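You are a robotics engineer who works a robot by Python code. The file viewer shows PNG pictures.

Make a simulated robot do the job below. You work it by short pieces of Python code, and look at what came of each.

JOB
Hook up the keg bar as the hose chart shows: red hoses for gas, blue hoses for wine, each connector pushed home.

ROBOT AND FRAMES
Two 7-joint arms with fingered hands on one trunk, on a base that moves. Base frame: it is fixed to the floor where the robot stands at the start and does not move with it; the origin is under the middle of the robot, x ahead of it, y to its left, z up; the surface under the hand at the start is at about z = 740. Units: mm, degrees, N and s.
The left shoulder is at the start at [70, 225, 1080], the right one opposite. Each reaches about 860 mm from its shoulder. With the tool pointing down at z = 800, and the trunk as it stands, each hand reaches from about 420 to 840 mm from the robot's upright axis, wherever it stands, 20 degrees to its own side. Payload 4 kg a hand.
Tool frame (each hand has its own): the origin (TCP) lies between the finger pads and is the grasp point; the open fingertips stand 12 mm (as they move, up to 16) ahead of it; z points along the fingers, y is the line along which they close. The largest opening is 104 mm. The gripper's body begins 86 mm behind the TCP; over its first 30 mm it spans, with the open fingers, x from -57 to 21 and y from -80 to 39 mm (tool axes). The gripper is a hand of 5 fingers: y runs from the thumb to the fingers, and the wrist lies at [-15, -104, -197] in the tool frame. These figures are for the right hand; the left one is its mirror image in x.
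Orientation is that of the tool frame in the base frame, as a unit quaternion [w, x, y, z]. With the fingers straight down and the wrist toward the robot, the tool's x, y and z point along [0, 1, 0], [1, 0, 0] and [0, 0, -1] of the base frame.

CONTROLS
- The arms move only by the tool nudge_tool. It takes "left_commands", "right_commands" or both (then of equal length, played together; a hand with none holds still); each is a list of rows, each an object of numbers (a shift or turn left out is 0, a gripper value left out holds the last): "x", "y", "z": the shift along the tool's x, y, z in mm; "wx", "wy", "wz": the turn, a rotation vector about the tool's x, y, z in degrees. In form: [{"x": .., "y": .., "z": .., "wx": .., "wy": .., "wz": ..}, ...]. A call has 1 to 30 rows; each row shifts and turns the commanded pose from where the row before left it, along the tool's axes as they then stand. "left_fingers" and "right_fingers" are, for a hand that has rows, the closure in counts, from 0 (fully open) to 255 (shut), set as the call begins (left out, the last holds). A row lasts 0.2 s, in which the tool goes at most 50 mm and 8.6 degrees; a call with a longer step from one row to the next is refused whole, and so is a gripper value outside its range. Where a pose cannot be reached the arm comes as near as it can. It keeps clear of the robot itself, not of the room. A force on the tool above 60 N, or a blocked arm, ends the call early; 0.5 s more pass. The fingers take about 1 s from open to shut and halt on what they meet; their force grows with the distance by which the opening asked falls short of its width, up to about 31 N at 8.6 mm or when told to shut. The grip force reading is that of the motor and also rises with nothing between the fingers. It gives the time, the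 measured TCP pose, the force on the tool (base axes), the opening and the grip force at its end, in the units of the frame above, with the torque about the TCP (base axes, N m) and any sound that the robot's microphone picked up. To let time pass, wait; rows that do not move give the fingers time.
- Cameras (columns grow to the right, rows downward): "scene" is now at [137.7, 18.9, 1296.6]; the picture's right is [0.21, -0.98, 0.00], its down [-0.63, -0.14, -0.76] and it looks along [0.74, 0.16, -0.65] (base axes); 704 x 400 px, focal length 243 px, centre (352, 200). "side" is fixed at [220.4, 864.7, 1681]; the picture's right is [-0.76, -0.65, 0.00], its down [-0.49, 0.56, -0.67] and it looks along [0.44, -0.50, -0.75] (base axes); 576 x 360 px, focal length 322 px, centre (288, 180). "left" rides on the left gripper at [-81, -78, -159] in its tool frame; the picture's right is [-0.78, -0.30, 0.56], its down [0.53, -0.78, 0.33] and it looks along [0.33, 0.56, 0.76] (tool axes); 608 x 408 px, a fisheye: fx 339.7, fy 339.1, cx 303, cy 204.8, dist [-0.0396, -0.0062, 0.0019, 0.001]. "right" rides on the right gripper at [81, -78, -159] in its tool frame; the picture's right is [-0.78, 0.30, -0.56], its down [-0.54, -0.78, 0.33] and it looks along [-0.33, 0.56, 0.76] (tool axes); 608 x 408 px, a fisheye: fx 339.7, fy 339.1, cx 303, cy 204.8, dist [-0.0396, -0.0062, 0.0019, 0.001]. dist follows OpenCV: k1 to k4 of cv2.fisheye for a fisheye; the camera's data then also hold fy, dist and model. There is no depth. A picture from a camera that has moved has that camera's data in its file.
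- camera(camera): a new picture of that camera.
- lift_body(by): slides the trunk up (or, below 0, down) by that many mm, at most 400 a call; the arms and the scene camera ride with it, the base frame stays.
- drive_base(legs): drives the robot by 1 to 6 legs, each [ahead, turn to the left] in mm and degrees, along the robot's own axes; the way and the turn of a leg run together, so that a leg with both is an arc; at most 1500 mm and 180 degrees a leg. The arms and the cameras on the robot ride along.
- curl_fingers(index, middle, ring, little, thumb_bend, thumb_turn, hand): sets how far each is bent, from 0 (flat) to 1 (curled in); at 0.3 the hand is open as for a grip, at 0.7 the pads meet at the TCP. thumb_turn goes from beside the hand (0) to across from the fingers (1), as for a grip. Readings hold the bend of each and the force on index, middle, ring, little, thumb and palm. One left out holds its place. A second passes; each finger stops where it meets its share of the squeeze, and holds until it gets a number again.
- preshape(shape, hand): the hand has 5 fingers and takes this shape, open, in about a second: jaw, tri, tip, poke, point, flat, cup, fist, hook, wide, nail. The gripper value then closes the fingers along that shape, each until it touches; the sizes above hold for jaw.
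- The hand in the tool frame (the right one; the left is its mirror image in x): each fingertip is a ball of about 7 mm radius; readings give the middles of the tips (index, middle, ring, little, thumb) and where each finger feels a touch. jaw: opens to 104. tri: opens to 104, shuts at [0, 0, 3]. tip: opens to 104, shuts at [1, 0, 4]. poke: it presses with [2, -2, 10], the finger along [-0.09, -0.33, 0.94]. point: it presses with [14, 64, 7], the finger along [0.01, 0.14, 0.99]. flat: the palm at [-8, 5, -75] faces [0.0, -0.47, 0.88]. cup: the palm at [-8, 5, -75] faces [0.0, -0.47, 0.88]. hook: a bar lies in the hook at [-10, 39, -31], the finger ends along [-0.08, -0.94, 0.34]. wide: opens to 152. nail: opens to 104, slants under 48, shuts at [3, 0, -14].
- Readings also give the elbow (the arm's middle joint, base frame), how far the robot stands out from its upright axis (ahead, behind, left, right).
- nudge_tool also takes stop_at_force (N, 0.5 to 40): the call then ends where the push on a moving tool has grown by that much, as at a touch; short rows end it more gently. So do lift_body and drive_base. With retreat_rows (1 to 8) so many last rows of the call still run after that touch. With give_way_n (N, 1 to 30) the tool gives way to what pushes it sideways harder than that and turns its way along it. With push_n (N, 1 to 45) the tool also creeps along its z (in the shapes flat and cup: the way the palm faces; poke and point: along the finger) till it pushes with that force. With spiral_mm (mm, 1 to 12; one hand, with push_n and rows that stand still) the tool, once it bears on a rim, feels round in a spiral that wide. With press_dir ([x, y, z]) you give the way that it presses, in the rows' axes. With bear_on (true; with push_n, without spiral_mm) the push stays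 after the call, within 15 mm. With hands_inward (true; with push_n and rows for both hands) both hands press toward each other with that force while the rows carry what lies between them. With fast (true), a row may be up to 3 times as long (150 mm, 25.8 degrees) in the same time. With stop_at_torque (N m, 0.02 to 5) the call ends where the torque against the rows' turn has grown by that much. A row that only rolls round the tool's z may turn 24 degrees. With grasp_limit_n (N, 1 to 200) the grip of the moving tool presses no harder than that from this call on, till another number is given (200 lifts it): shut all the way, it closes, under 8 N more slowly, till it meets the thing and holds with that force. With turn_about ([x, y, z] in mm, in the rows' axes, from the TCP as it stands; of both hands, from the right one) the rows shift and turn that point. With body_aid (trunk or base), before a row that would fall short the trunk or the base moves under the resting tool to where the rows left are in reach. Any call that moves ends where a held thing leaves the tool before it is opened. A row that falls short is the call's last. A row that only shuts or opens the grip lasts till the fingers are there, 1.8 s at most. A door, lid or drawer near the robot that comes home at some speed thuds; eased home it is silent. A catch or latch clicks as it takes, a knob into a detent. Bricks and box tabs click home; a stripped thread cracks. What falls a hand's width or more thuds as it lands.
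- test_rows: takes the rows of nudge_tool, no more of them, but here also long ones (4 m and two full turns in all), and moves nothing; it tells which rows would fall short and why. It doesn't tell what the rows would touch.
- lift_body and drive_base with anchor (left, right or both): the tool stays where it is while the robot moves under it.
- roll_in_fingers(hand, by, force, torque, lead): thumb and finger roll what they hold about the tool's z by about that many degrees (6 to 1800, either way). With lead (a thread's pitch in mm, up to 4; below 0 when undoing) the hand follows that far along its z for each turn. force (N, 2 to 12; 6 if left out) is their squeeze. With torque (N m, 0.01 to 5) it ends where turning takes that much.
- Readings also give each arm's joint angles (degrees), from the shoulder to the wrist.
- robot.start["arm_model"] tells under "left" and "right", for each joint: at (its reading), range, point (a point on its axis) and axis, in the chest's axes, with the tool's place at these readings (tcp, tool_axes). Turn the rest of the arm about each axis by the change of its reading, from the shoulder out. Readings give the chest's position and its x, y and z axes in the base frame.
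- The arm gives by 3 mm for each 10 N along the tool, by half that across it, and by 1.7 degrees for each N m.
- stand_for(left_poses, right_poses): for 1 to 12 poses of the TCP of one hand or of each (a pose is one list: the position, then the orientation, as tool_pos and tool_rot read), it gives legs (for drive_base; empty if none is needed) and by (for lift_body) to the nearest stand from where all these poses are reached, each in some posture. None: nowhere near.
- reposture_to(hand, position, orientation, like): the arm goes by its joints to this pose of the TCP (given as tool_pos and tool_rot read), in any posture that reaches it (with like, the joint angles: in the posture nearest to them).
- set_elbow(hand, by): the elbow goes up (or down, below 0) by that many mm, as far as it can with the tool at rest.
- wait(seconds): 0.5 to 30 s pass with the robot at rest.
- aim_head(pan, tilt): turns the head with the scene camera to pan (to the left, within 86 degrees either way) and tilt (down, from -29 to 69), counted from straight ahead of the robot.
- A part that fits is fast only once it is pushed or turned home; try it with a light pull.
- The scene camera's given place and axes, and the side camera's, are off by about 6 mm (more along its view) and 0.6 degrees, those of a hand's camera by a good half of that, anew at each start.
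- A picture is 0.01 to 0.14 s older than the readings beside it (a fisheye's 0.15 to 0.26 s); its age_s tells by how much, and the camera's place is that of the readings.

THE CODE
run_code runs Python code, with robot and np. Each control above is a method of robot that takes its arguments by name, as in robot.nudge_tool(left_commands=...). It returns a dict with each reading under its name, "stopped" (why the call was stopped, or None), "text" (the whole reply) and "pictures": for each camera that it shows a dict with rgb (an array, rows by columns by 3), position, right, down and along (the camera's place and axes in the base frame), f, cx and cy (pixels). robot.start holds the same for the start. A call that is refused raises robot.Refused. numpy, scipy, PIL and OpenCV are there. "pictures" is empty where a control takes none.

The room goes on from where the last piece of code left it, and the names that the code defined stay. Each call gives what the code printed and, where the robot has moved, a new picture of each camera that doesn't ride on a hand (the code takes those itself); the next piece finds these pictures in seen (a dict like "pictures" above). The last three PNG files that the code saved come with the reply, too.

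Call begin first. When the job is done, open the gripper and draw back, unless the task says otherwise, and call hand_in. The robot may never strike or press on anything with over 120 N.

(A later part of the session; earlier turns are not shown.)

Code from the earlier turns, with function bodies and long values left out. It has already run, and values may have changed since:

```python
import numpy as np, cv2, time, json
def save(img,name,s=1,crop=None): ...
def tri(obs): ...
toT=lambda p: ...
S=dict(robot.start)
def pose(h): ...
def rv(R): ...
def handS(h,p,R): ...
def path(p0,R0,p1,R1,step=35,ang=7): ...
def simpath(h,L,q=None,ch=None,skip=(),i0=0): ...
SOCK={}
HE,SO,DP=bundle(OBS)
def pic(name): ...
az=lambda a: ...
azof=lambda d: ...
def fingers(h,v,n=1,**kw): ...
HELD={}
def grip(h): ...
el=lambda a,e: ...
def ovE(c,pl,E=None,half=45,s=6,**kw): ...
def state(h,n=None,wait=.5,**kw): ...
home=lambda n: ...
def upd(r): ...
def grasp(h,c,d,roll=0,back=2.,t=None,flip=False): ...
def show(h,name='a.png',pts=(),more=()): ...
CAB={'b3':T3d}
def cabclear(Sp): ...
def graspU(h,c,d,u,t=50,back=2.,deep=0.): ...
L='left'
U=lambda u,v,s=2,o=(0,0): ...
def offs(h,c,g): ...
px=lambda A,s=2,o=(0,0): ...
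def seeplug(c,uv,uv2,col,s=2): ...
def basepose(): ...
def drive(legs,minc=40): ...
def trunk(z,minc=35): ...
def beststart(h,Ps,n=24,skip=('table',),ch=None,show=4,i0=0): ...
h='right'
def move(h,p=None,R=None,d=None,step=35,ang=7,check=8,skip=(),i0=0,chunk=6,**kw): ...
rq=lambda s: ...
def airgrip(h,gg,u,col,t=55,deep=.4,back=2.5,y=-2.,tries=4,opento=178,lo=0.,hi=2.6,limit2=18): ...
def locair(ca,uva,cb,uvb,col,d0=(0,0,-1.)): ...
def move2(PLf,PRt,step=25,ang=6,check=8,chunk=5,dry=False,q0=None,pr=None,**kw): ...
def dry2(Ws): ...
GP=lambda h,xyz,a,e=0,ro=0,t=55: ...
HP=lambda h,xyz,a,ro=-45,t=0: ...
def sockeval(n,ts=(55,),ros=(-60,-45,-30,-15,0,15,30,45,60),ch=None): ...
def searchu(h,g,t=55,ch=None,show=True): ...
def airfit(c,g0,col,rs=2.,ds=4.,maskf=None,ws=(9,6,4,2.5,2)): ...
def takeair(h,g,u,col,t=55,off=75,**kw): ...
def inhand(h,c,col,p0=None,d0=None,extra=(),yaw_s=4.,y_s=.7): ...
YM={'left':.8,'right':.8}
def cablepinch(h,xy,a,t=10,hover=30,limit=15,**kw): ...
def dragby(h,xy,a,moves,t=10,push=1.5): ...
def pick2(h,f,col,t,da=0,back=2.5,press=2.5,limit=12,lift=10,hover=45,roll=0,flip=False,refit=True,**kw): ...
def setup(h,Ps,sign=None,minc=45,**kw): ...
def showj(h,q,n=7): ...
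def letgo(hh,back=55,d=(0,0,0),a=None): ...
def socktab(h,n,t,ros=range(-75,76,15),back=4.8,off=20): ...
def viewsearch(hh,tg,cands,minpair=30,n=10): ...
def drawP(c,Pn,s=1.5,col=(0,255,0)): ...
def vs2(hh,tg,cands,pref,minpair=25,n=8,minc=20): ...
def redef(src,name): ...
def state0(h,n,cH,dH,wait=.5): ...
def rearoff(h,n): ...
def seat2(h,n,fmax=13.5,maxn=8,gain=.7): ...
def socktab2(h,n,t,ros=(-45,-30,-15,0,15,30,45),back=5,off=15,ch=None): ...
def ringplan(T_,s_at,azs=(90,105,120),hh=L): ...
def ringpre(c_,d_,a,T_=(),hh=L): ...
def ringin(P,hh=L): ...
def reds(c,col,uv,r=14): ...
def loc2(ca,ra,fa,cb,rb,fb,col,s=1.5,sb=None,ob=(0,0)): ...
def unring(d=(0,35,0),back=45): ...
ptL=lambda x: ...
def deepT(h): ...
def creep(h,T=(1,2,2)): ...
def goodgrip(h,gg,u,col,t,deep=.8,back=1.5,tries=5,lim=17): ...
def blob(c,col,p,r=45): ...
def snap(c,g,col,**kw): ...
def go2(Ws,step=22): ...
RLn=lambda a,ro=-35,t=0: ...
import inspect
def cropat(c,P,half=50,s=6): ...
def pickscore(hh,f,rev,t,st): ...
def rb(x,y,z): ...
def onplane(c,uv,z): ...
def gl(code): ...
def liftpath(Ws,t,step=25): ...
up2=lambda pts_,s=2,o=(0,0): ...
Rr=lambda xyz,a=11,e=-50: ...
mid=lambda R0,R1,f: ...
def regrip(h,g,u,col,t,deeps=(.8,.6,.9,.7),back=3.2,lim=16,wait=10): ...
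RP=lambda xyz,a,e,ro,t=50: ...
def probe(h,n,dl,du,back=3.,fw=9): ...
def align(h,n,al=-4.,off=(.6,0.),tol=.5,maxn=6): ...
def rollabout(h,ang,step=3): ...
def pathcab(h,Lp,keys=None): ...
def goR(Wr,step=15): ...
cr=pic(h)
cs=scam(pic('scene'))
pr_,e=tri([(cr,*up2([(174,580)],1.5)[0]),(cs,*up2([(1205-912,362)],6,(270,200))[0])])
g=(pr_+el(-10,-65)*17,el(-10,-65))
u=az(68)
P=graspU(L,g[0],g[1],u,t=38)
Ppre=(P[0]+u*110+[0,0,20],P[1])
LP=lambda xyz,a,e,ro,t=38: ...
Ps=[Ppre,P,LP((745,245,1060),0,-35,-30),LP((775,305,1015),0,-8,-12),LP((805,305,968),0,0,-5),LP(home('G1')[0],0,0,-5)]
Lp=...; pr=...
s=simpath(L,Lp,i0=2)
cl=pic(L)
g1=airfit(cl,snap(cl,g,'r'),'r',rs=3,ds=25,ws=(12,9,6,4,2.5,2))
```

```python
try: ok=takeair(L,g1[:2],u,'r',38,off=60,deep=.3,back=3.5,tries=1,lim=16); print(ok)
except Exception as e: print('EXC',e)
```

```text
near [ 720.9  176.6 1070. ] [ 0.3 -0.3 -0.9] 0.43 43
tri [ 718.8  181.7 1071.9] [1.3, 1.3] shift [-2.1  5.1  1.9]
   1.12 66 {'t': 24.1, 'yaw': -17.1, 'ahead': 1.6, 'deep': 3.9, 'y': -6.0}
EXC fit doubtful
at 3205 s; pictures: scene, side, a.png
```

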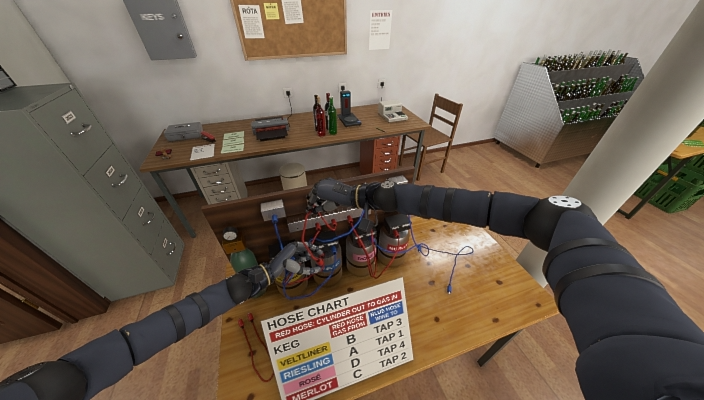

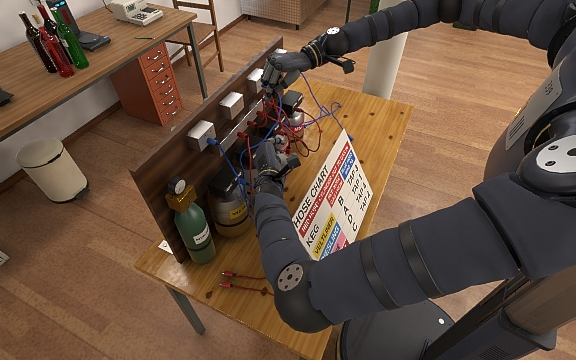

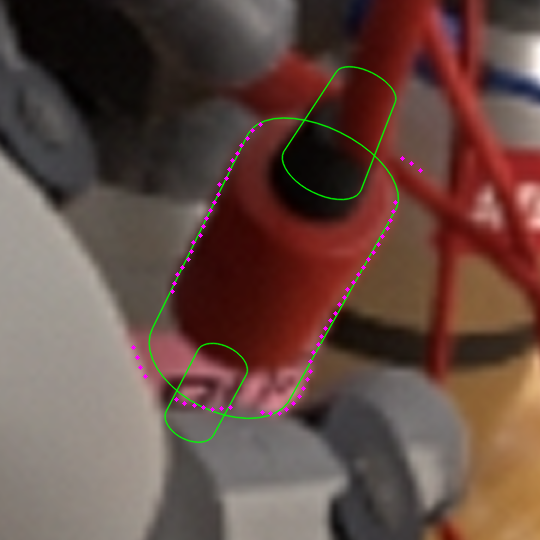

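```python
u=az(90); gg=(np.array([720.5,177,1070.]),g1[1]); P=graspU(L,gg[0],gg[1],u,t=38,deep=-6,back=3)
print(simpath(L,path(*pose(L),*P))); move(L,*P,step=8,ang=4); upd(robot.wait(seconds=1.5)); c2=pic(L); g2=airfit(c2,snap(c2,gg,'r'),'r',rs=3,ds=8); print(g2[0],g2[1],g2[2],len(g2[3]),offs(L,c2,g2)); save(ovE(c2,g2[:2],g2[3],half=60,s=5),'a.png')
```

```text
{'ok': True, 'clear': (52.9, 'chart', 16), 'self': 121, 'pair': 92, 'margin': 51, 'q': array([ 21.6,  28.5, -49.8,  87. ,  15.9,  -1.4,  84.4])}
[ 717.4  174.5 1069.9] [ 0.2 -0.3 -0.9] 0.25642578452434556 65 {'t': 39.4, 'yaw': 0.4, 'ahead': 6.1, 'deep': -8.6, 'y': -1.8}
at 3208 s; pictures: scene, side, a.png
```

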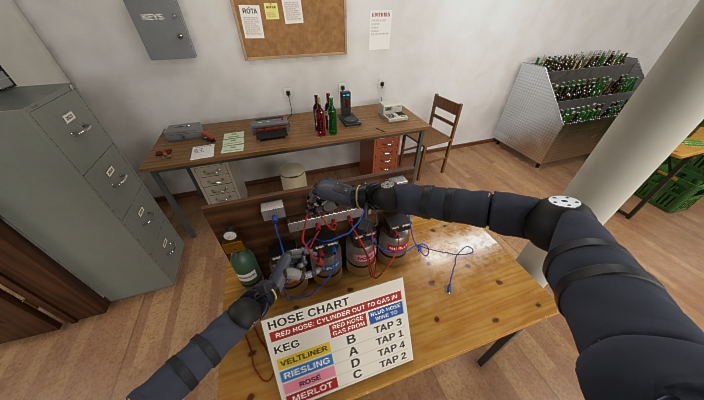

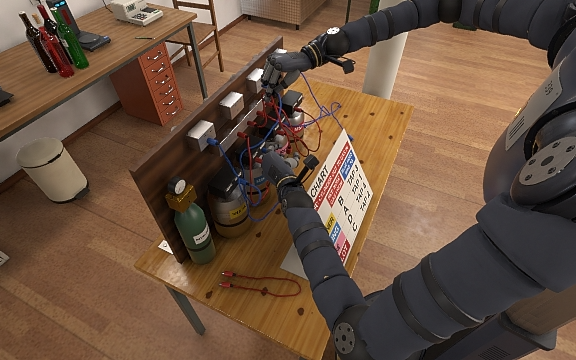

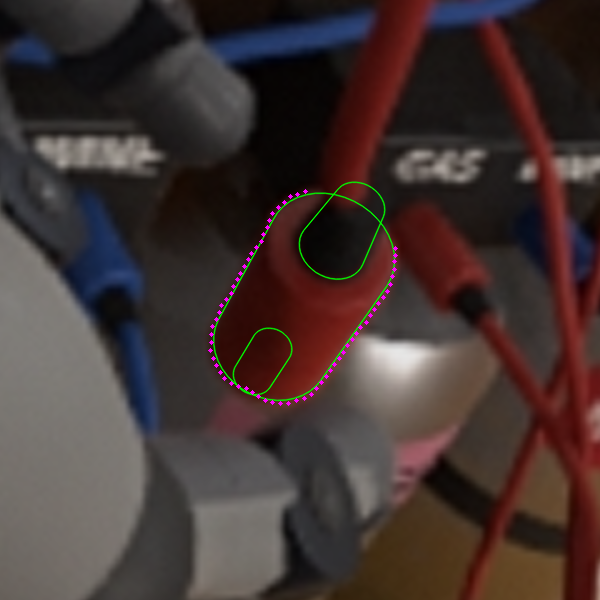

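```python
print(goodgrip(L,g2[:2],u,'r',38,deep=.3,back=3.5,tries=1,lim=16))
```

```text
0.21 64 {'t': 40.2, 'yaw': 1.5, 'ahead': 6.0, 'deep': -7.9, 'y': -0.8}
   0.32 65 {'t': 39.6, 'yaw': 2.4, 'ahead': 2.6, 'deep': 0.9, 'y': -1.0}
   0.33 64 {'t': 39.8, 'yaw': 2.7, 'ahead': 3.2, 'deep': 0.6, 'y': -1.5}
inhand n 37 rms 0.28 b 0.52 t 38.4 yaw -1.2 ahead 5.0 deep -0.1 az -52.5 el -70.2 gap 10.4
left t 3216.6 gap 10.4 [12.1, 0.0, 0.0, 0.0, 11.8, 0.1] tips [[-0.3, 9.7, 3.8], [9.5, -1.6, -57.6], [0.0, -14.6, 1.7]] touch [[-1.5, 5.9, 4.2], None, None, None, [0.5, -10.2, 1.5]]
   creep [(-0.42, np.float64(0.4), np.float64(5.2), 8.6, 14.2, 37), (-0.31, np.float64(0.2), np.float64(5.2), 11.2, 7.0, 36), (-0.33, np.float64(0.2), np.float64(5.4), 11.1, 6.9, 36)]
   d0 -0.23 drift 0.09
False
at 3222 s; pictures: scene, side, a.png
```

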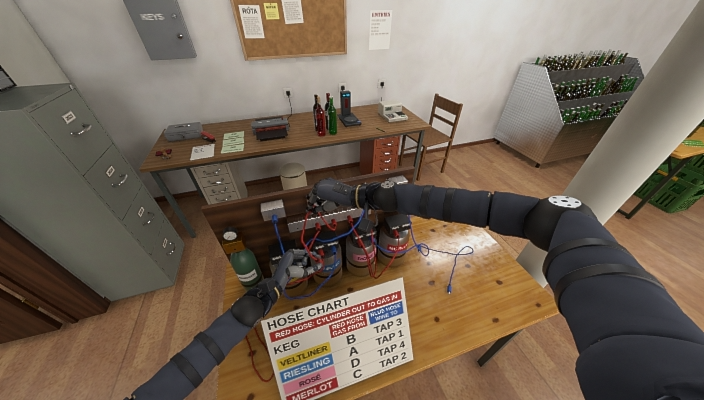

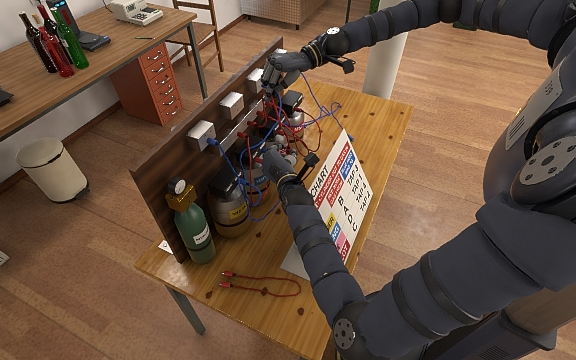

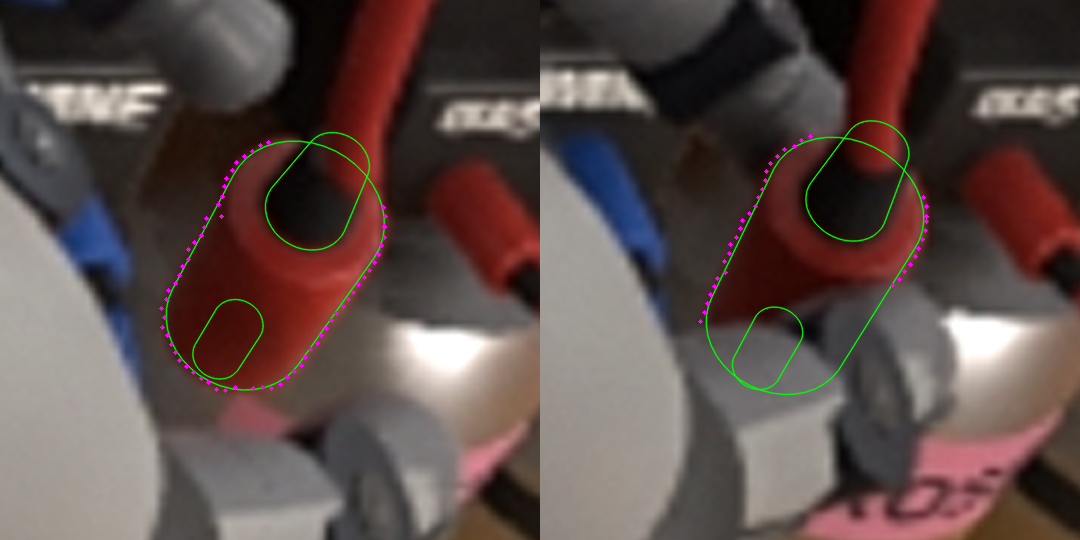

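```python
H=HELD[L]; print(regrip(L,(H['p'].copy(),H['dw'].copy()),u,'r',38,deeps=(1.0,1.2,.9,1.3),wait=6,back=2.))
```

```text
try 1.0 [ 721.5  174.9 1070.9] 0.27 64
   0.28 64 {'t': 40.9, 'yaw': 3.1, 'ahead': 3.8, 'deep': -2.3, 'y': -1.5}
   0.24 65 {'t': 39.9, 'yaw': 3.3, 'ahead': 1.9, 'deep': 1.1, 'y': 0.6}
   0.26 65 {'t': 39.9, 'yaw': 3.8, 'ahead': 2.3, 'deep': 1.0, 'y': -1.1}
inhand n 35 rms 0.47 b 0.34 t 37.8 yaw 1.6 ahead 3.9 deep 3.2 az -45.6 el -68.8 gap 11.1
left t 3237.8 gap 11.1 [10.1, 0.0, 0.1, 0.0, 10.6, 0.1] tips [[-1.8, 11.1, 4.2], [8.1, -1.8, -58.5], [-0.4, -12.6, 2.6]] touch [[-0.8, 7.0, 2.2], None, None, None, [-0.3, -6.3, 1.8]]
   refused 2.53
try 1.2 [ 720.6  175.7 1069.4] 0.36 64
   0.24 61 {'t': 39.9, 'yaw': 2.1, 'ahead': 3.1, 'deep': 0.7, 'y': -3.2}
   0.26 63 {'t': 39.6, 'yaw': 1.9, 'ahead': 1.8, 'deep': 1.1, 'y': -2.5}
inhand n 39 rms 0.34 b 0.33 t 39.1 yaw 2.1 ahead 2.5 deep 2.6 az -46.9 el -67.5 gap 9.8
left t 3252.1 gap 9.8 [9.8, 0.0, 0.1, 0.1, 10.1, 0.0] tips [[-3.4, 8.6, 4.2], [9.2, -3.2, -58.7], [-0.3, -14.9, 2.1]] touch [[-0.9, 5.0, 3.5], None, None, None, [0.3, -10.1, 1.6]]
   refused 1.48
try 0.9 [ 721.4  175.  1070.8] 0.22 65
   0.21 62 {'t': 40.3, 'yaw': 2.2, 'ahead': 1.5, 'deep': -0.1, 'y': -2.4}
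   0.26 65 {'t': 40.1, 'yaw': 2.4, 'ahead': 1.3, 'deep': 1.8, 'y': -2.1}
   0.24 61 {'t': 40.1, 'yaw': 1.1, 'ahead': 1.9, 'deep': 0.3, 'y': -3.4}
   0.23 64 {'t': 39.8, 'yaw': 2.4, 'ahead': 2.3, 'deep': 2.1, 'y': -0.2}
   0.28 62 {'t': 40.1, 'yaw': 2.0, 'ahead': 2.7, 'deep': 0.5, 'y': -2.6}
   0.33 66 {'t': 39.9, 'yaw': 2.0, 'ahead': 1.3, 'deep': 0.5, 'y': -1.4}
   0.25 66 {'t': 39.6, 'yaw': 2.7, 'ahead': 1.0, 'deep': 2.1, 'y': -0.2}
   0.22 62 {'t': 40.3, 'yaw': 2.1, 'ahead': 1.9, 'deep': 0.1, 'y': -3.4}
   0.38 63 {'t': 40.0, 'yaw': 0.5, 'ahead': 2.2, 'deep': 0.4, 'y': -4.3}
   0.3 65 {'t': 40.2, 'yaw': 2.4, 'ahead': 1.4, 'deep': 2.3, 'y': 0.3}
inhand n 36 rms 0.29 b 0.55 t 39.9 yaw 1.9 ahead 3.4 deep 3.3 az -48.9 el -67.1 gap 9.2
left t 3277.5 gap 9.2 [9.9, 0.0, 0.0, 0.1, 10.4, 0.0] tips [[-2.4, 9.5, 3.9], [8.2, -2.3, -58.9], [-0.1, -14.0, 2.1]] touch [[0.1, 4.9, 2.8], None, None, None, [-0.4, -9.2, 2.0]]
   refused 2.46
try 1.3 [ 719.   175.1 1069.1] 0.26 61
   0.29 62 {'t': 39.9, 'yaw': 2.1, 'ahead': 2.8, 'deep': 2.9, 'y': -1.8}
   0.3 66 {'t': 39.1, 'yaw': 2.0, 'ahead': 2.0, 'deep': 1.4, 'y': -1.0}
inhand n 38 rms 0.28 b 0.36 t 39.6 yaw 1.7 ahead 1.7 deep 2.6 az -48.7 el -67.4 gap 8.7
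left t 3292.1 gap 8.7 [11.1, 0.1, 0.1, 0.0, 11.7, 0.0] tips [[-2.1, 9.6, 3.9], [7.2, -2.7, -58.8], [0.3, -13.6, 3.4]] touch [[-0.8, 6.3, 2.6], None, None, None, [0.9, -8.0, 2.9]]
   refused 2.05
False
at 3293 s; pictures: scene, side, a.png
```

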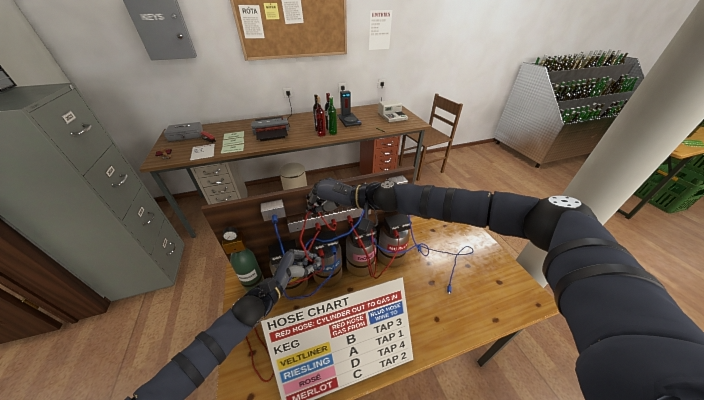

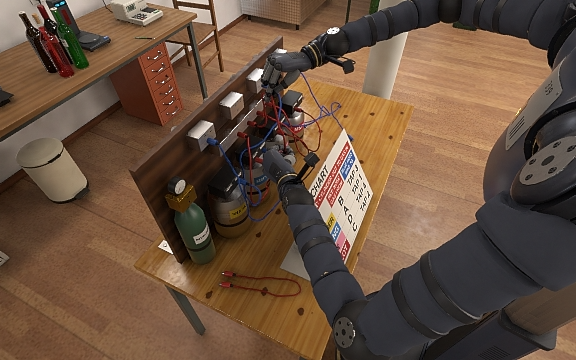

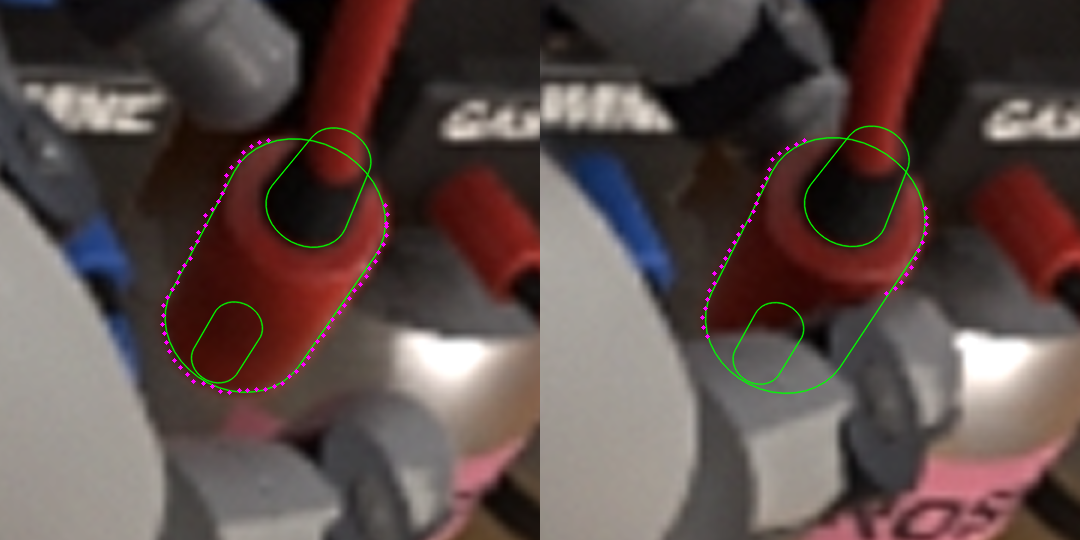

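```python
H=HELD[L]; print(regrip(L,(np.array([720.5,175,1070.]),H['dw'].copy()),u,'r',38,deeps=(.3,.2,.4,.1),wait=16,back=2.5))
```

```text
try 0.3 [ 721.7  176.6 1069.7] 0.32 65
   0.27 60 {'t': 39.7, 'yaw': 1.1, 'ahead': 2.4, 'deep': -0.0, 'y': -2.7}
inhand n 39 rms 0.24 b 0.59 t 37.4 yaw -1.1 ahead 2.6 deep 2.8 az -50.2 el -70.9 gap 9.9
left t 3315.3 gap 9.9 [10.2, 0.1, 0.0, 0.0, 10.7, 0.1] tips [[-0.8, 11.7, 4.0], [8.3, -3.0, -59.3], [0.2, -11.2, 3.3]] touch [[-0.1, 7.3, 3.4], None, None, None, [0.0, -6.0, 2.3]]
   refused 2.58
try 0.2 [ 719.8  175.4 1069.6] 0.31 61
   0.25 62 {'t': 39.2, 'yaw': 0.2, 'ahead': 2.3, 'deep': 0.1, 'y': -2.6}
inhand n 37 rms 0.21 b 0.57 t 39.4 yaw 0.7 ahead 3.5 deep 3.5 az -50.3 el -68.3 gap 10.0
left t 3338.6 gap 10.0 [9.9, 0.0, 0.0, 0.1, 10.1, 0.0] tips [[-2.4, 10.0, 4.2], [8.1, -1.8, -58.9], [-0.8, -13.4, 3.4]] touch [[0.4, 6.1, 3.1], None, None, None, [0.4, -8.9, 2.2]]
   refused 2.5
try 0.4 [ 719.9  175.6 1069.7] 0.26 62
   0.29 62 {'t': 39.2, 'yaw': 0.8, 'ahead': 2.2, 'deep': 0.3, 'y': -2.8}
inhand n 40 rms 0.46 b 0.23 t 38.8 yaw 2.5 ahead 0.5 deep 4.4 az -45.7 el -67.4 gap 8.5
left t 3361.9 gap 8.5 [10.4, 0.0, 0.0, 0.0, 10.6, 0.0] tips [[-2.1, 8.1, 3.7], [8.4, -2.1, -58.5], [-0.5, -14.3, 2.3]] touch [[-1.1, 5.7, 3.6], None, None, None, [0.3, -9.1, 1.9]]
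   refused 3.63
try 0.1 [ 719.9  176.  1069.6] 0.24 61
   0.34 64 {'t': 39.2, 'yaw': 1.3, 'ahead': 2.0, 'deep': 1.4, 'y': -1.6}
   0.23 66 {'t': 39.6, 'yaw': 2.1, 'ahead': 1.8, 'deep': 0.5, 'y': -1.1}
   0.23 61 {'t': 40.1, 'yaw': 1.1, 'ahead': 2.2, 'deep': -0.9, 'y': -3.7}
   0.25 63 {'t': 39.7, 'yaw': 0.8, 'ahead': 2.4, 'deep': -0.6, 'y': -2.4}
   0.21 64 {'t': 39.2, 'yaw': 1.3, 'ahead': 2.2, 'deep': 1.6, 'y': -2.2}
   0.27 63 {'t': 39.4, 'yaw': 0.9, 'ahead': 3.0, 'deep': 0.2, 'y': -1.9}
inhand n 38 rms 0.34 b 0.42 t 38.9 yaw 0.2 ahead 3.3 deep 2.3 az -50.5 el -68.9 gap 8.6
left t 3391.9 gap 8.6 [11.6, 0.1, 0.1, 0.1, 11.7, 0.0] tips [[-0.9, 9.1, 4.0], [8.1, -3.2, -58.9], [0.0, -14.7, 3.0]] touch [[-0.7, 4.9, 2.4], None, None, None, [1.0, -9.5, 2.0]]
   refused 2.04
False
at 3392 s; pictures: scene, side, a.png
```

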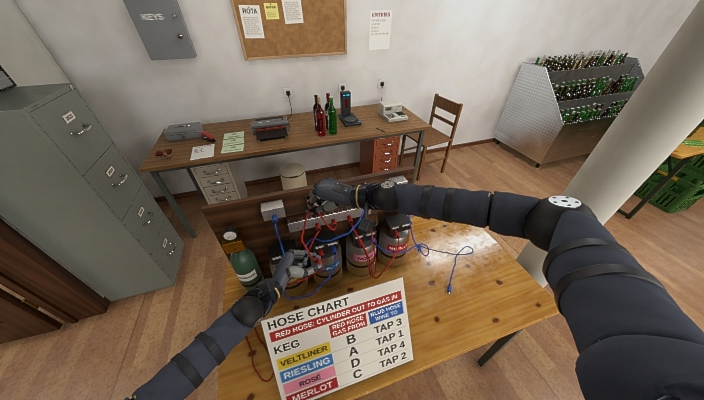

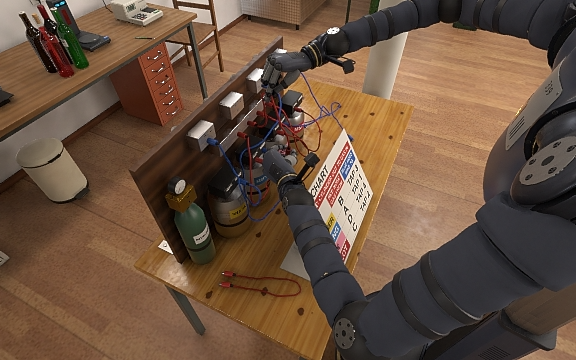

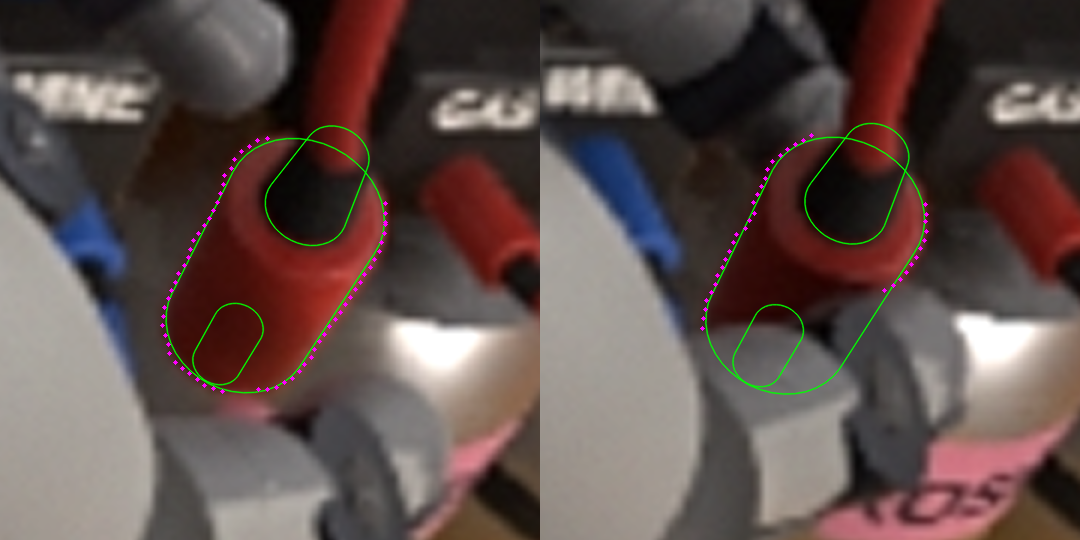

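```python
print(S['left_finger_gap'],S['left_finger forces']); o=creep(L); grip(L)
```

```text
8.5 [13.3, 0.0, 0.1, 0.0, 13.4, 0.0]
   creep [(2.4, np.float64(2.7), np.float64(2.4), 7.8, 13.7, 39), (2.5, np.float64(2.9), np.float64(2.2), 7.8, 13.8, 37), (2.14, np.float64(2.9), np.float64(3.1), 7.8, 13.8, 37)]
left t 3397.2 gap 7.8 [13.8, 0.1, 0.1, 0.0, 13.8, 0.0] tips [[-0.9, 9.1, 4.0], [8.1, -3.2, -58.9], [-1.4, -14.7, 3.1]] touch [[-0.4, 4.8, 3.2], None, None, None, [0.3, -8.6, 1.9]]
at 3397 s; pictures: scene, side
```

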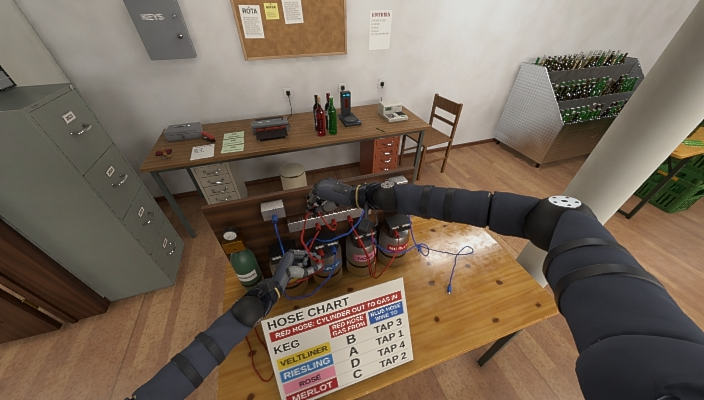

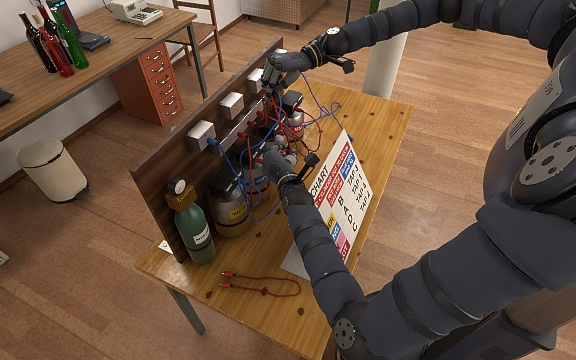

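```python
DB={'left':1.1,'right':0.}
src=inspect.getsource(goodgrip).replace("dp=H['deep']","dp=H['deep']-DB[h]").replace("all(-.2<x[1]<1.7","all(-.2<x[1]-DB[h]<1.5"); redef(src,'goodgrip')
H=HELD[L]; print(regrip(L,(np.array([720.3,175.5,1069.8]),H['dw'].copy()),u,'r',38,deeps=(-.8,-1.,-.6,-1.2),wait=14,back=2.5))
```

```text
try -0.8 [ 720.5  176.5 1069.2] 0.28 63
   0.3 64 {'t': 39.4, 'yaw': 0.9, 'ahead': 3.4, 'deep': -0.5, 'y': -1.5}
inhand n 37 rms 0.30 b 0.48 t 40.1 yaw 1.6 ahead 4.0 deep 0.7 az -49.9 el -67.1 gap 12.7
left t 3418.1 gap 12.7 [10.1, 0.0, 0.1, 0.1, 10.0, 0.0] tips [[-1.7, 13.4, 3.7], [7.9, -3.1, -59.8], [0.2, -10.9, 2.6]] touch [[0.0, 8.2, 2.3], None, None, None, [-0.7, -6.1, 2.6]]
   creep [(-0.46, np.float64(1.3), np.float64(2.5), 12.6, 13.8, 38), (-0.37, np.float64(0.5), np.float64(2.4), 11.6, 5.6, 37), (0.79, np.float64(1.0), np.float64(2.7), 11.7, 6.0, 38)]
   d0 0.17 drift 1.25
try -1.0 [ 721.7  177.4 1069.6] 0.28 65
   0.3 62 {'t': 39.8, 'yaw': 1.2, 'ahead': 3.5, 'deep': -0.4, 'y': -1.6}
   0.29 65 {'t': 39.4, 'yaw': 1.9, 'ahead': 3.0, 'deep': 1.1, 'y': -0.3}
   0.25 64 {'t': 39.9, 'yaw': 1.8, 'ahead': 1.9, 'deep': -0.5, 'y': -2.1}
   0.34 65 {'t': 39.8, 'yaw': 2.5, 'ahead': 1.9, 'deep': 0.4, 'y': -1.3}
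   0.26 65 {'t': 40.0, 'yaw': 2.2, 'ahead': 2.7, 'deep': -1.4, 'y': -1.6}
inhand n 39 rms 0.24 b 0.33 t 41.9 yaw 4.0 ahead 3.1 deep -1.0 az -48.4 el -64.1 gap 10.5
left t 3449.1 gap 10.5 [11.3, 0.1, 0.1, 0.0, 11.1, 0.1] tips [[-1.4, 11.0, 3.6], [7.7, -2.1, -58.9], [-0.4, -13.2, 2.4]] touch [[-1.3, 7.4, 4.0], None, None, None, [-0.2, -7.6, 2.5]]
   refused -1.6
try -0.6 [ 719.8  175.8 1069.8] 0.41 61
   0.29 63 {'t': 39.3, 'yaw': 1.3, 'ahead': 3.0, 'deep': -1.4, 'y': -2.0}
   0.34 65 {'t': 39.9, 'yaw': 2.0, 'ahead': 2.8, 'deep': -1.2, 'y': -1.7}
   0.35 61 {'t': 39.6, 'yaw': 1.3, 'ahead': 3.0, 'deep': -2.3, 'y': -3.5}
   0.26 63 {'t': 40.2, 'yaw': 1.1, 'ahead': 1.1, 'deep': -1.0, 'y': -2.3}
   0.28 62 {'t': 39.7, 'yaw': 1.1, 'ahead': 2.5, 'deep': -0.4, 'y': -2.4}
inhand n 37 rms 0.27 b 0.52 t 39.0 yaw 0.9 ahead 3.5 deep 1.7 az -49.2 el -68.4 gap 10.1
left t 3476.0 gap 10.1 [10.6, 0.0, 0.0, 0.1, 10.9, 0.0] tips [[-0.8, 11.9, 3.7], [8.0, -2.8, -58.9], [-0.1, -12.1, 2.8]] touch [[0.3, 7.8, 2.8], None, None, None, [0.6, -7.1, 2.3]]
   creep [(1.63, np.float64(2.6), np.float64(3.9), 10.5, 14.0, 35), (1.56, np.float64(2.9), np.float64(3.2), 10.4, 13.9, 37), (1.72, np.float64(3.1), np.float64(2.7), 10.4, 13.8, 37)]
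   d0 1.43 drift 0.09
try -1.2 [ 721.4  177.8 1069.6] 0.24 66
   0.31 63 {'t': 39.4, 'yaw': 1.1, 'ahead': 2.8, 'deep': -0.5, 'y': -1.8}
   0.27 64 {'t': 38.8, 'yaw': 0.1, 'ahead': 2.7, 'deep': -0.4, 'y': -2.1}
   0.26 65 {'t': 39.1, 'yaw': 1.9, 'ahead': 2.9, 'deep': 0.1, 'y': -0.4}
   0.29 66 {'t': 39.6, 'yaw': 2.2, 'ahead': 1.4, 'deep': -0.8, 'y': -1.8}
inhand n 40 rms 0.31 b 0.47 t 41.7 yaw 3.7 ahead 2.2 deep -1.7 az -48.7 el -64.6 gap 10.8
left t 3505.9 gap 10.8 [10.6, 0.1, 0.0, 0.1, 10.8, 0.0] tips [[-0.8, 10.9, 4.0], [8.3, -1.4, -58.8], [0.0, -13.9, 3.5]] touch [[-1.4, 6.1, 4.1], None, None, None, [0.3, -9.3, 1.9]]
   refused -2.0
False
at 3507 s; pictures: scene, side, a.png
```

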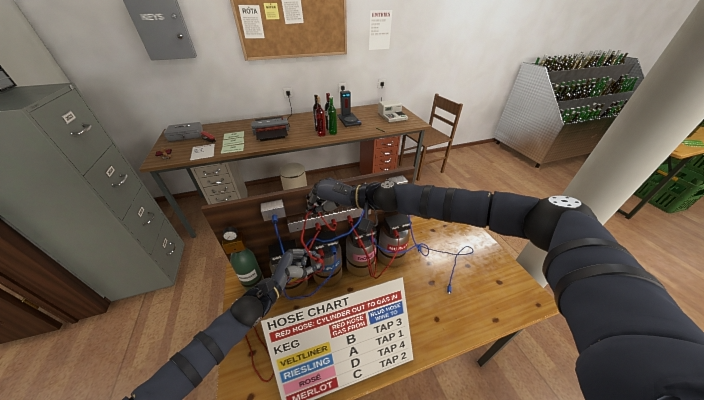

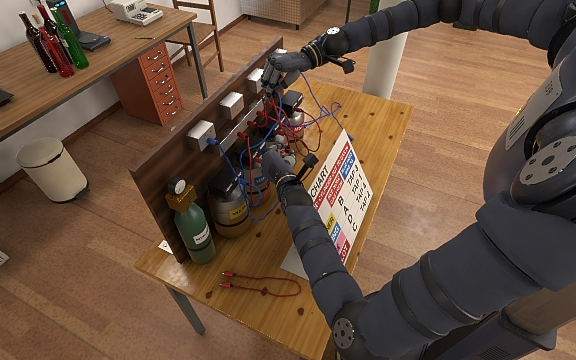

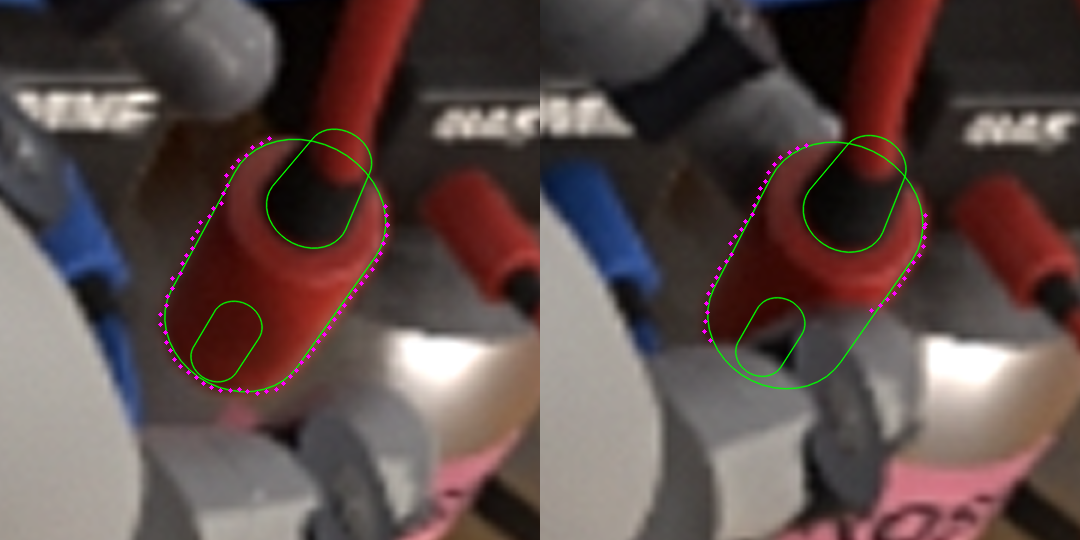

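```python
DB['left']=1.6
H=HELD[L]; print(regrip(L,(np.array([720.5,176.5,1069.5]),el(-49,-68)),u,'r',38,deeps=(-.3,-.2,-.4,-.3,-.1),wait=12,back=2.5))
```

```text
try -0.3 [ 721.   176.8 1069.8] 0.27 64
   0.27 66 {'t': 39.2, 'yaw': 1.3, 'ahead': 2.1, 'deep': -1.3, 'y': -1.9}
   0.33 65 {'t': 39.1, 'yaw': 1.8, 'ahead': 3.5, 'deep': -0.1, 'y': -1.2}
inhand n 40 rms 0.47 b 0.36 t 38.5 yaw 0.2 ahead 3.4 deep 1.1 az -49.5 el -69.3 gap 8.9
left t 3526.8 gap 8.9 [10.2, 0.1, 0.0, 0.0, 10.7, 0.0] tips [[-2.2, 9.3, 3.4], [7.8, -2.7, -58.5], [-0.1, -13.9, 2.7]] touch [[-1.1, 6.1, 3.1], None, None, None, [0.7, -9.3, 2.0]]
   creep [(0.75, np.float64(1.4), np.float64(2.8), 8.8, 13.8, 39), (0.89, np.float64(1.4), np.float64(3.6), 9.0, 14.8, 38), (0.76, np.float64(1.3), np.float64(4.0), 9.0, 14.7, 37)]
   d0 0.43 drift 0.01
try -0.2 [ 722.   177.7 1070. ] 0.34 65
   0.24 61 {'t': 39.4, 'yaw': 0.8, 'ahead': 3.5, 'deep': -1.4, 'y': -3.0}
   0.31 64 {'t': 39.4, 'yaw': 0.9, 'ahead': 1.7, 'deep': -1.8, 'y': -2.7}
   0.33 62 {'t': 39.4, 'yaw': 0.9, 'ahead': 1.8, 'deep': 0.7, 'y': -2.9}
   0.24 63 {'t': 39.2, 'yaw': 0.9, 'ahead': 1.8, 'deep': 0.6, 'y': -1.6}
   0.28 63 {'t': 39.0, 'yaw': 0.8, 'ahead': 2.9, 'deep': -0.0, 'y': -1.2}
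inhand n 39 rms 0.44 b 0.37 t 39.7 yaw -0.1 ahead 2.6 deep 1.1 az -52.4 el -68.5 gap 6.7
left t 3556.4 gap 6.7 [11.5, 0.0, 0.0, 0.0, 12.4, 0.1] tips [[-0.4, 9.5, 5.2], [9.0, -2.1, -58.3], [-0.9, -13.9, 3.2]] touch [[0.2, 6.3, 2.4], None, None, None, [-0.2, -9.3, 1.3]]
   creep [(0.71, np.float64(1.2), np.float64(3.7), 6.8, 15.4, 37), (0.66, np.float64(1.2), np.float64(4.0), 6.8, 15.4, 37), (0.65, np.float64(1.1), np.float64(3.9), 6.8, 15.4, 36)]
   d0 0.72 drift -0.06
try -0.4 [ 721.3  177.5 1069.6] 0.33 65
   0.26 65 {'t': 39.2, 'yaw': 2.0, 'ahead': 3.1, 'deep': 0.6, 'y': 0.5}
   0.31 64 {'t': 39.8, 'yaw': 1.5, 'ahead': 2.4, 'deep': -1.1, 'y': -2.6}
   0.33 66 {'t': 39.5, 'yaw': 1.7, 'ahead': 2.2, 'deep': -0.0, 'y': -1.4}
   0.2 62 {'t': 40.4, 'yaw': 1.4, 'ahead': 2.4, 'deep': -1.4, 'y': -3.4}
   0.37 64 {'t': 39.4, 'yaw': 1.5, 'ahead': 2.6, 'deep': 0.0, 'y': -1.1}
   0.23 62 {'t': 39.8, 'yaw': 0.6, 'ahead': 2.5, 'deep': -0.8, 'y': -2.2}
   0.23 66 {'t': 39.2, 'yaw': 1.6, 'ahead': 2.1, 'deep': 0.6, 'y': -0.4}
   0.27 63 {'t': 39.8, 'yaw': 1.3, 'ahead': 1.5, 'deep': -1.1, 'y': -3.4}
   0.3 62 {'t': 40.3, 'yaw': 1.1, 'ahead': 2.4, 'deep': -0.6, 'y': -2.3}
inhand n 37 rms 0.31 b 0.49 t 40.1 yaw 1.0 ahead 3.0 deep 1.8 az -50.9 el -67.5 gap 8.8
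left t 3590.2 gap 8.8 [11.2, 0.0, 0.0, 0.1, 11.3, 0.0] tips [[-1.1, 8.6, 4.1], [7.3, -2.3, -58.6], [-0.6, -14.5, 4.0]] touch [[-0.2, 6.4, 3.0], None, None, None, [0.5, -10.4, 1.8]]
   refused 1.28
try -0.3 [ 720.8  176.9 1070. ] 0.3 65
   0.31 65 {'t': 39.6, 'yaw': 2.0, 'ahead': 3.1, 'deep': 0.2, 'y': -0.5}
   0.26 63 {'t': 39.7, 'yaw': 1.1, 'ahead': 2.6, 'deep': -0.8, 'y': -2.2}
   0.26 66 {'t': 39.3, 'yaw': 1.7, 'ahead': 2.2, 'deep': 0.3, 'y': -0.5}
   0.28 62 {'t': 39.3, 'yaw': 0.7, 'ahead': 2.8, 'deep': -1.2, 'y': -3.0}
   0.37 66 {'t': 39.5, 'yaw': 2.1, 'ahead': 1.8, 'deep': 0.8, 'y': -1.9}
   0.28 64 {'t': 39.7, 'yaw': 1.2, 'ahead': 2.2, 'deep': -1.3, 'y': -2.6}
   0.31 65 {'t': 39.6, 'yaw': 1.9, 'ahead': 2.5, 'deep': 0.1, 'y': -1.7}
   0.24 62 {'t': 39.9, 'yaw': 0.9, 'ahead': 2.5, 'deep': -0.6, 'y': -2.9}
inhand n 39 rms 0.40 b 0.42 t 39.0 yaw 0.3 ahead 3.9 deep 1.5 az -50.5 el -68.8 gap 10.1
left t 3617.2 gap 10.1 [10.1, 0.0, 0.0, 0.0, 10.5, 0.0] tips [[-1.6, 10.5, 3.8], [9.4, -1.5, -59.2], [-0.8, -14.4, 3.1]] touch [[-0.8, 6.2, 3.3], None, None, None, [0.1, -9.1, 2.6]]
   creep [(1.14, np.float64(1.6), np.float64(3.6), 9.4, 14.4, 37), (1.05, np.float64(1.5), np.float64(3.7), 9.4, 14.3, 37), (1.24, np.float64(1.7), np.float64(3.4), 9.4, 14.4, 38)]
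   d0 0.73 drift 0.10
True
at 3623 s; pictures: scene, side, a.png
```

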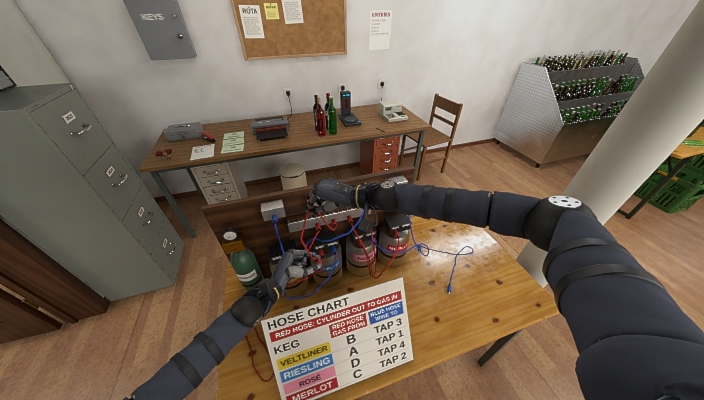

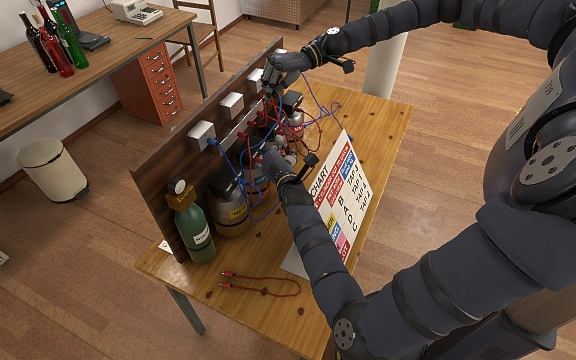

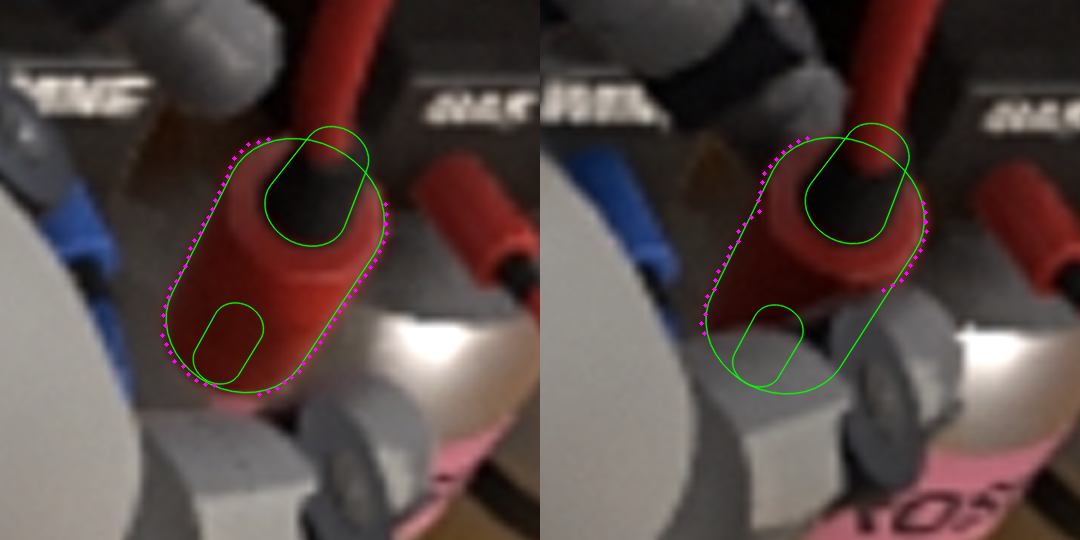

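```python
print(pose(h)[0],pose(L)[0])
RL0=pose(L)[1]; RLf=LP((0,0,0),0,0,-6,t=39)[1]; print(np.degrees(np.linalg.norm(rv(RL0.T@RLf))))
RH=lambda xyz,a=-35,ro=-38:HP(h,xyz,a,ro,0)
Ws=[((np.array([733,225,1068.]),mid(RL0,RLf,.35)),RH((770,170,1185))),
    ((np.array([755,280,1045.]),mid(RL0,RLf,.72)),RH((760,195,1120))),
    ((np.array([780,305,1005.]),RLf),RH((755,215,1070))),
    ((np.array([795,306,980.]),RLf),RH((755,220,1048)))]
dry2(Ws); CAB.pop('tmp',None)
for a_,b_ in Ws: print(round(np.linalg.norm(b_[0]-home('B')[0])),min((v,k) for k,v in cabclear(handS(h,*b_)).items()),min((v,k) for k,v in cabclear(handS(L,*a_)).items()), (a_[1]@HELD[L]['d']).round(2))
```

```text
[ 781.   175.6 1222.1] [ 719.6  181.8 1073.2]
117.09132577556517
True (57.5, 'chart', 16, 'left') pair 71 {'left': 53, 'right': 51} {'left': [43, 41, -74, 88, 6, 1, 76], 'right': [74, 36, -96, 84, -9, 13, 84]} dist 134
True (71.4, 'plugs', 7, 'left') pair 48 {'left': 50, 'right': 52} {'left': [62, 45, -97, 88, -8, 0, 63], 'right': [63, 32, -90, 79, -10, 12, 77]} dist 113
True (48.7, 'chart', 18, 'left') pair 43 {'left': 38, 'right': 50} {'left': [67, 40, -109, 83, -21, -5, 49], 'right': [55, 27, -85, 73, -12, 13, 71]} dist 114
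True (25.0, 'chart', 18, 'left') pair 38 {'left': 41, 'right': 47} {'left': [62, 38, -103, 75, -24, 0, 48], 'right': [52, 24, -83, 69, -13, 15, 68]} dist 117
209 ((122, 0), 'b2') ((68, 7), 'b2') [ 0.6  0.1 -0.8]
190 ((97, 0), 'b2') ((58, 1), 'b1') [ 0.9  0.1 -0.4]
192 ((90, 0), 'b2') ((32, 0), 'b1') [ 1.  0. -0.]
193 ((72, 1), 'r2') ((17, 2), 'b1') [ 1.  0. -0.]
at 3623 s; pictures: none, as the robot has not moved
```

```python
def go2h(hh,Ws,step=18):
    for a_,b_ in Ws:
        move2(a_,b_,step=step,ang=5); H=state(hh,wait=0); print('   F',toT(S[hh+'_force']),S[hh+'_finger forces'][0])
        if S[hh+'_finger_gap']<4 or abs(H['deep']-DB[hh])>3 or len(H['E'])<12: show(hh); raise Exception('grip doubtful')
go2h(L,Ws); H=state(L,'G1'); show(L,pts=[SOCK['G1']]); save(np.hstack([drawP(H['cam'],[SOCK['G1']]),drawP(pic(h),[SOCK['G1']])]),'b.png')
```

```text
L [ 736.  224. 1068.] [44, 41, -74, 88, 8, 1, 75] 9.4 R [ 768.  169. 1185.] [75, 36, -96, 84, -8, 12, 84] 0.0
inhand n 35 rms 0.37 b 0.49 t 37.9 yaw -2.6 ahead 3.8 deep 1.7 az 9.0 el -55.2 gap 9.4
   F [-0.2  0.7 -0.4] 14.1
L [ 754.  281. 1046.] [62, 45, -97, 89, -6, 0, 60] 9.4 R [ 763.  196. 1120.] [64, 31, -90, 79, -10, 12, 76] 0.0
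inhand n 32 rms 0.36 b 0.36 t 38.7 yaw -1.1 ahead 3.2 deep 2.1 az 9.6 el -22.3 gap 9.4
   F [0.1 0.4 0.1] 14.0
L [ 780.  305. 1004.] [67, 40, -108, 84, -18, -6, 46] 9.3 R [ 755.  215. 1068.] [55, 27, -85, 73, -11, 14, 70] 0.0
inhand n 22 rms 0.26 b 0.12 t 40.0 yaw -1.0 ahead 3.2 deep 2.5 az 1.2 el -1.1 gap 9.3
   F [0.4 0.4 0.3] 14.2
L [795. 305. 981.] [62, 38, -103, 76, -20, 0, 45] 9.3 R [ 755.  220. 1048.] [53, 24, -83, 69, -11, 16, 68] 0.0
inhand n 31 rms 0.19 b 0.46 t 40.2 yaw -0.7 ahead 3.0 deep 2.4 az 0.4 el -1.4 gap 9.3
   F [ 0.4 -0.4  0. ] 14.1
inhand n 29 rms 0.15 b 0.49 t 41.1 yaw 0.1 ahead 2.7 deep 2.5 az -0.5 el -2.3 gap 9.3
   tip-sock: along -25.0 left 1.2 up 20.3 reloc [-0.3 -0.1  1.5] ['T2'] F [ 0.6 -0.4  0.1] ff 14.1
at 3635 s; pictures: scene, side, a.png, b.png
```

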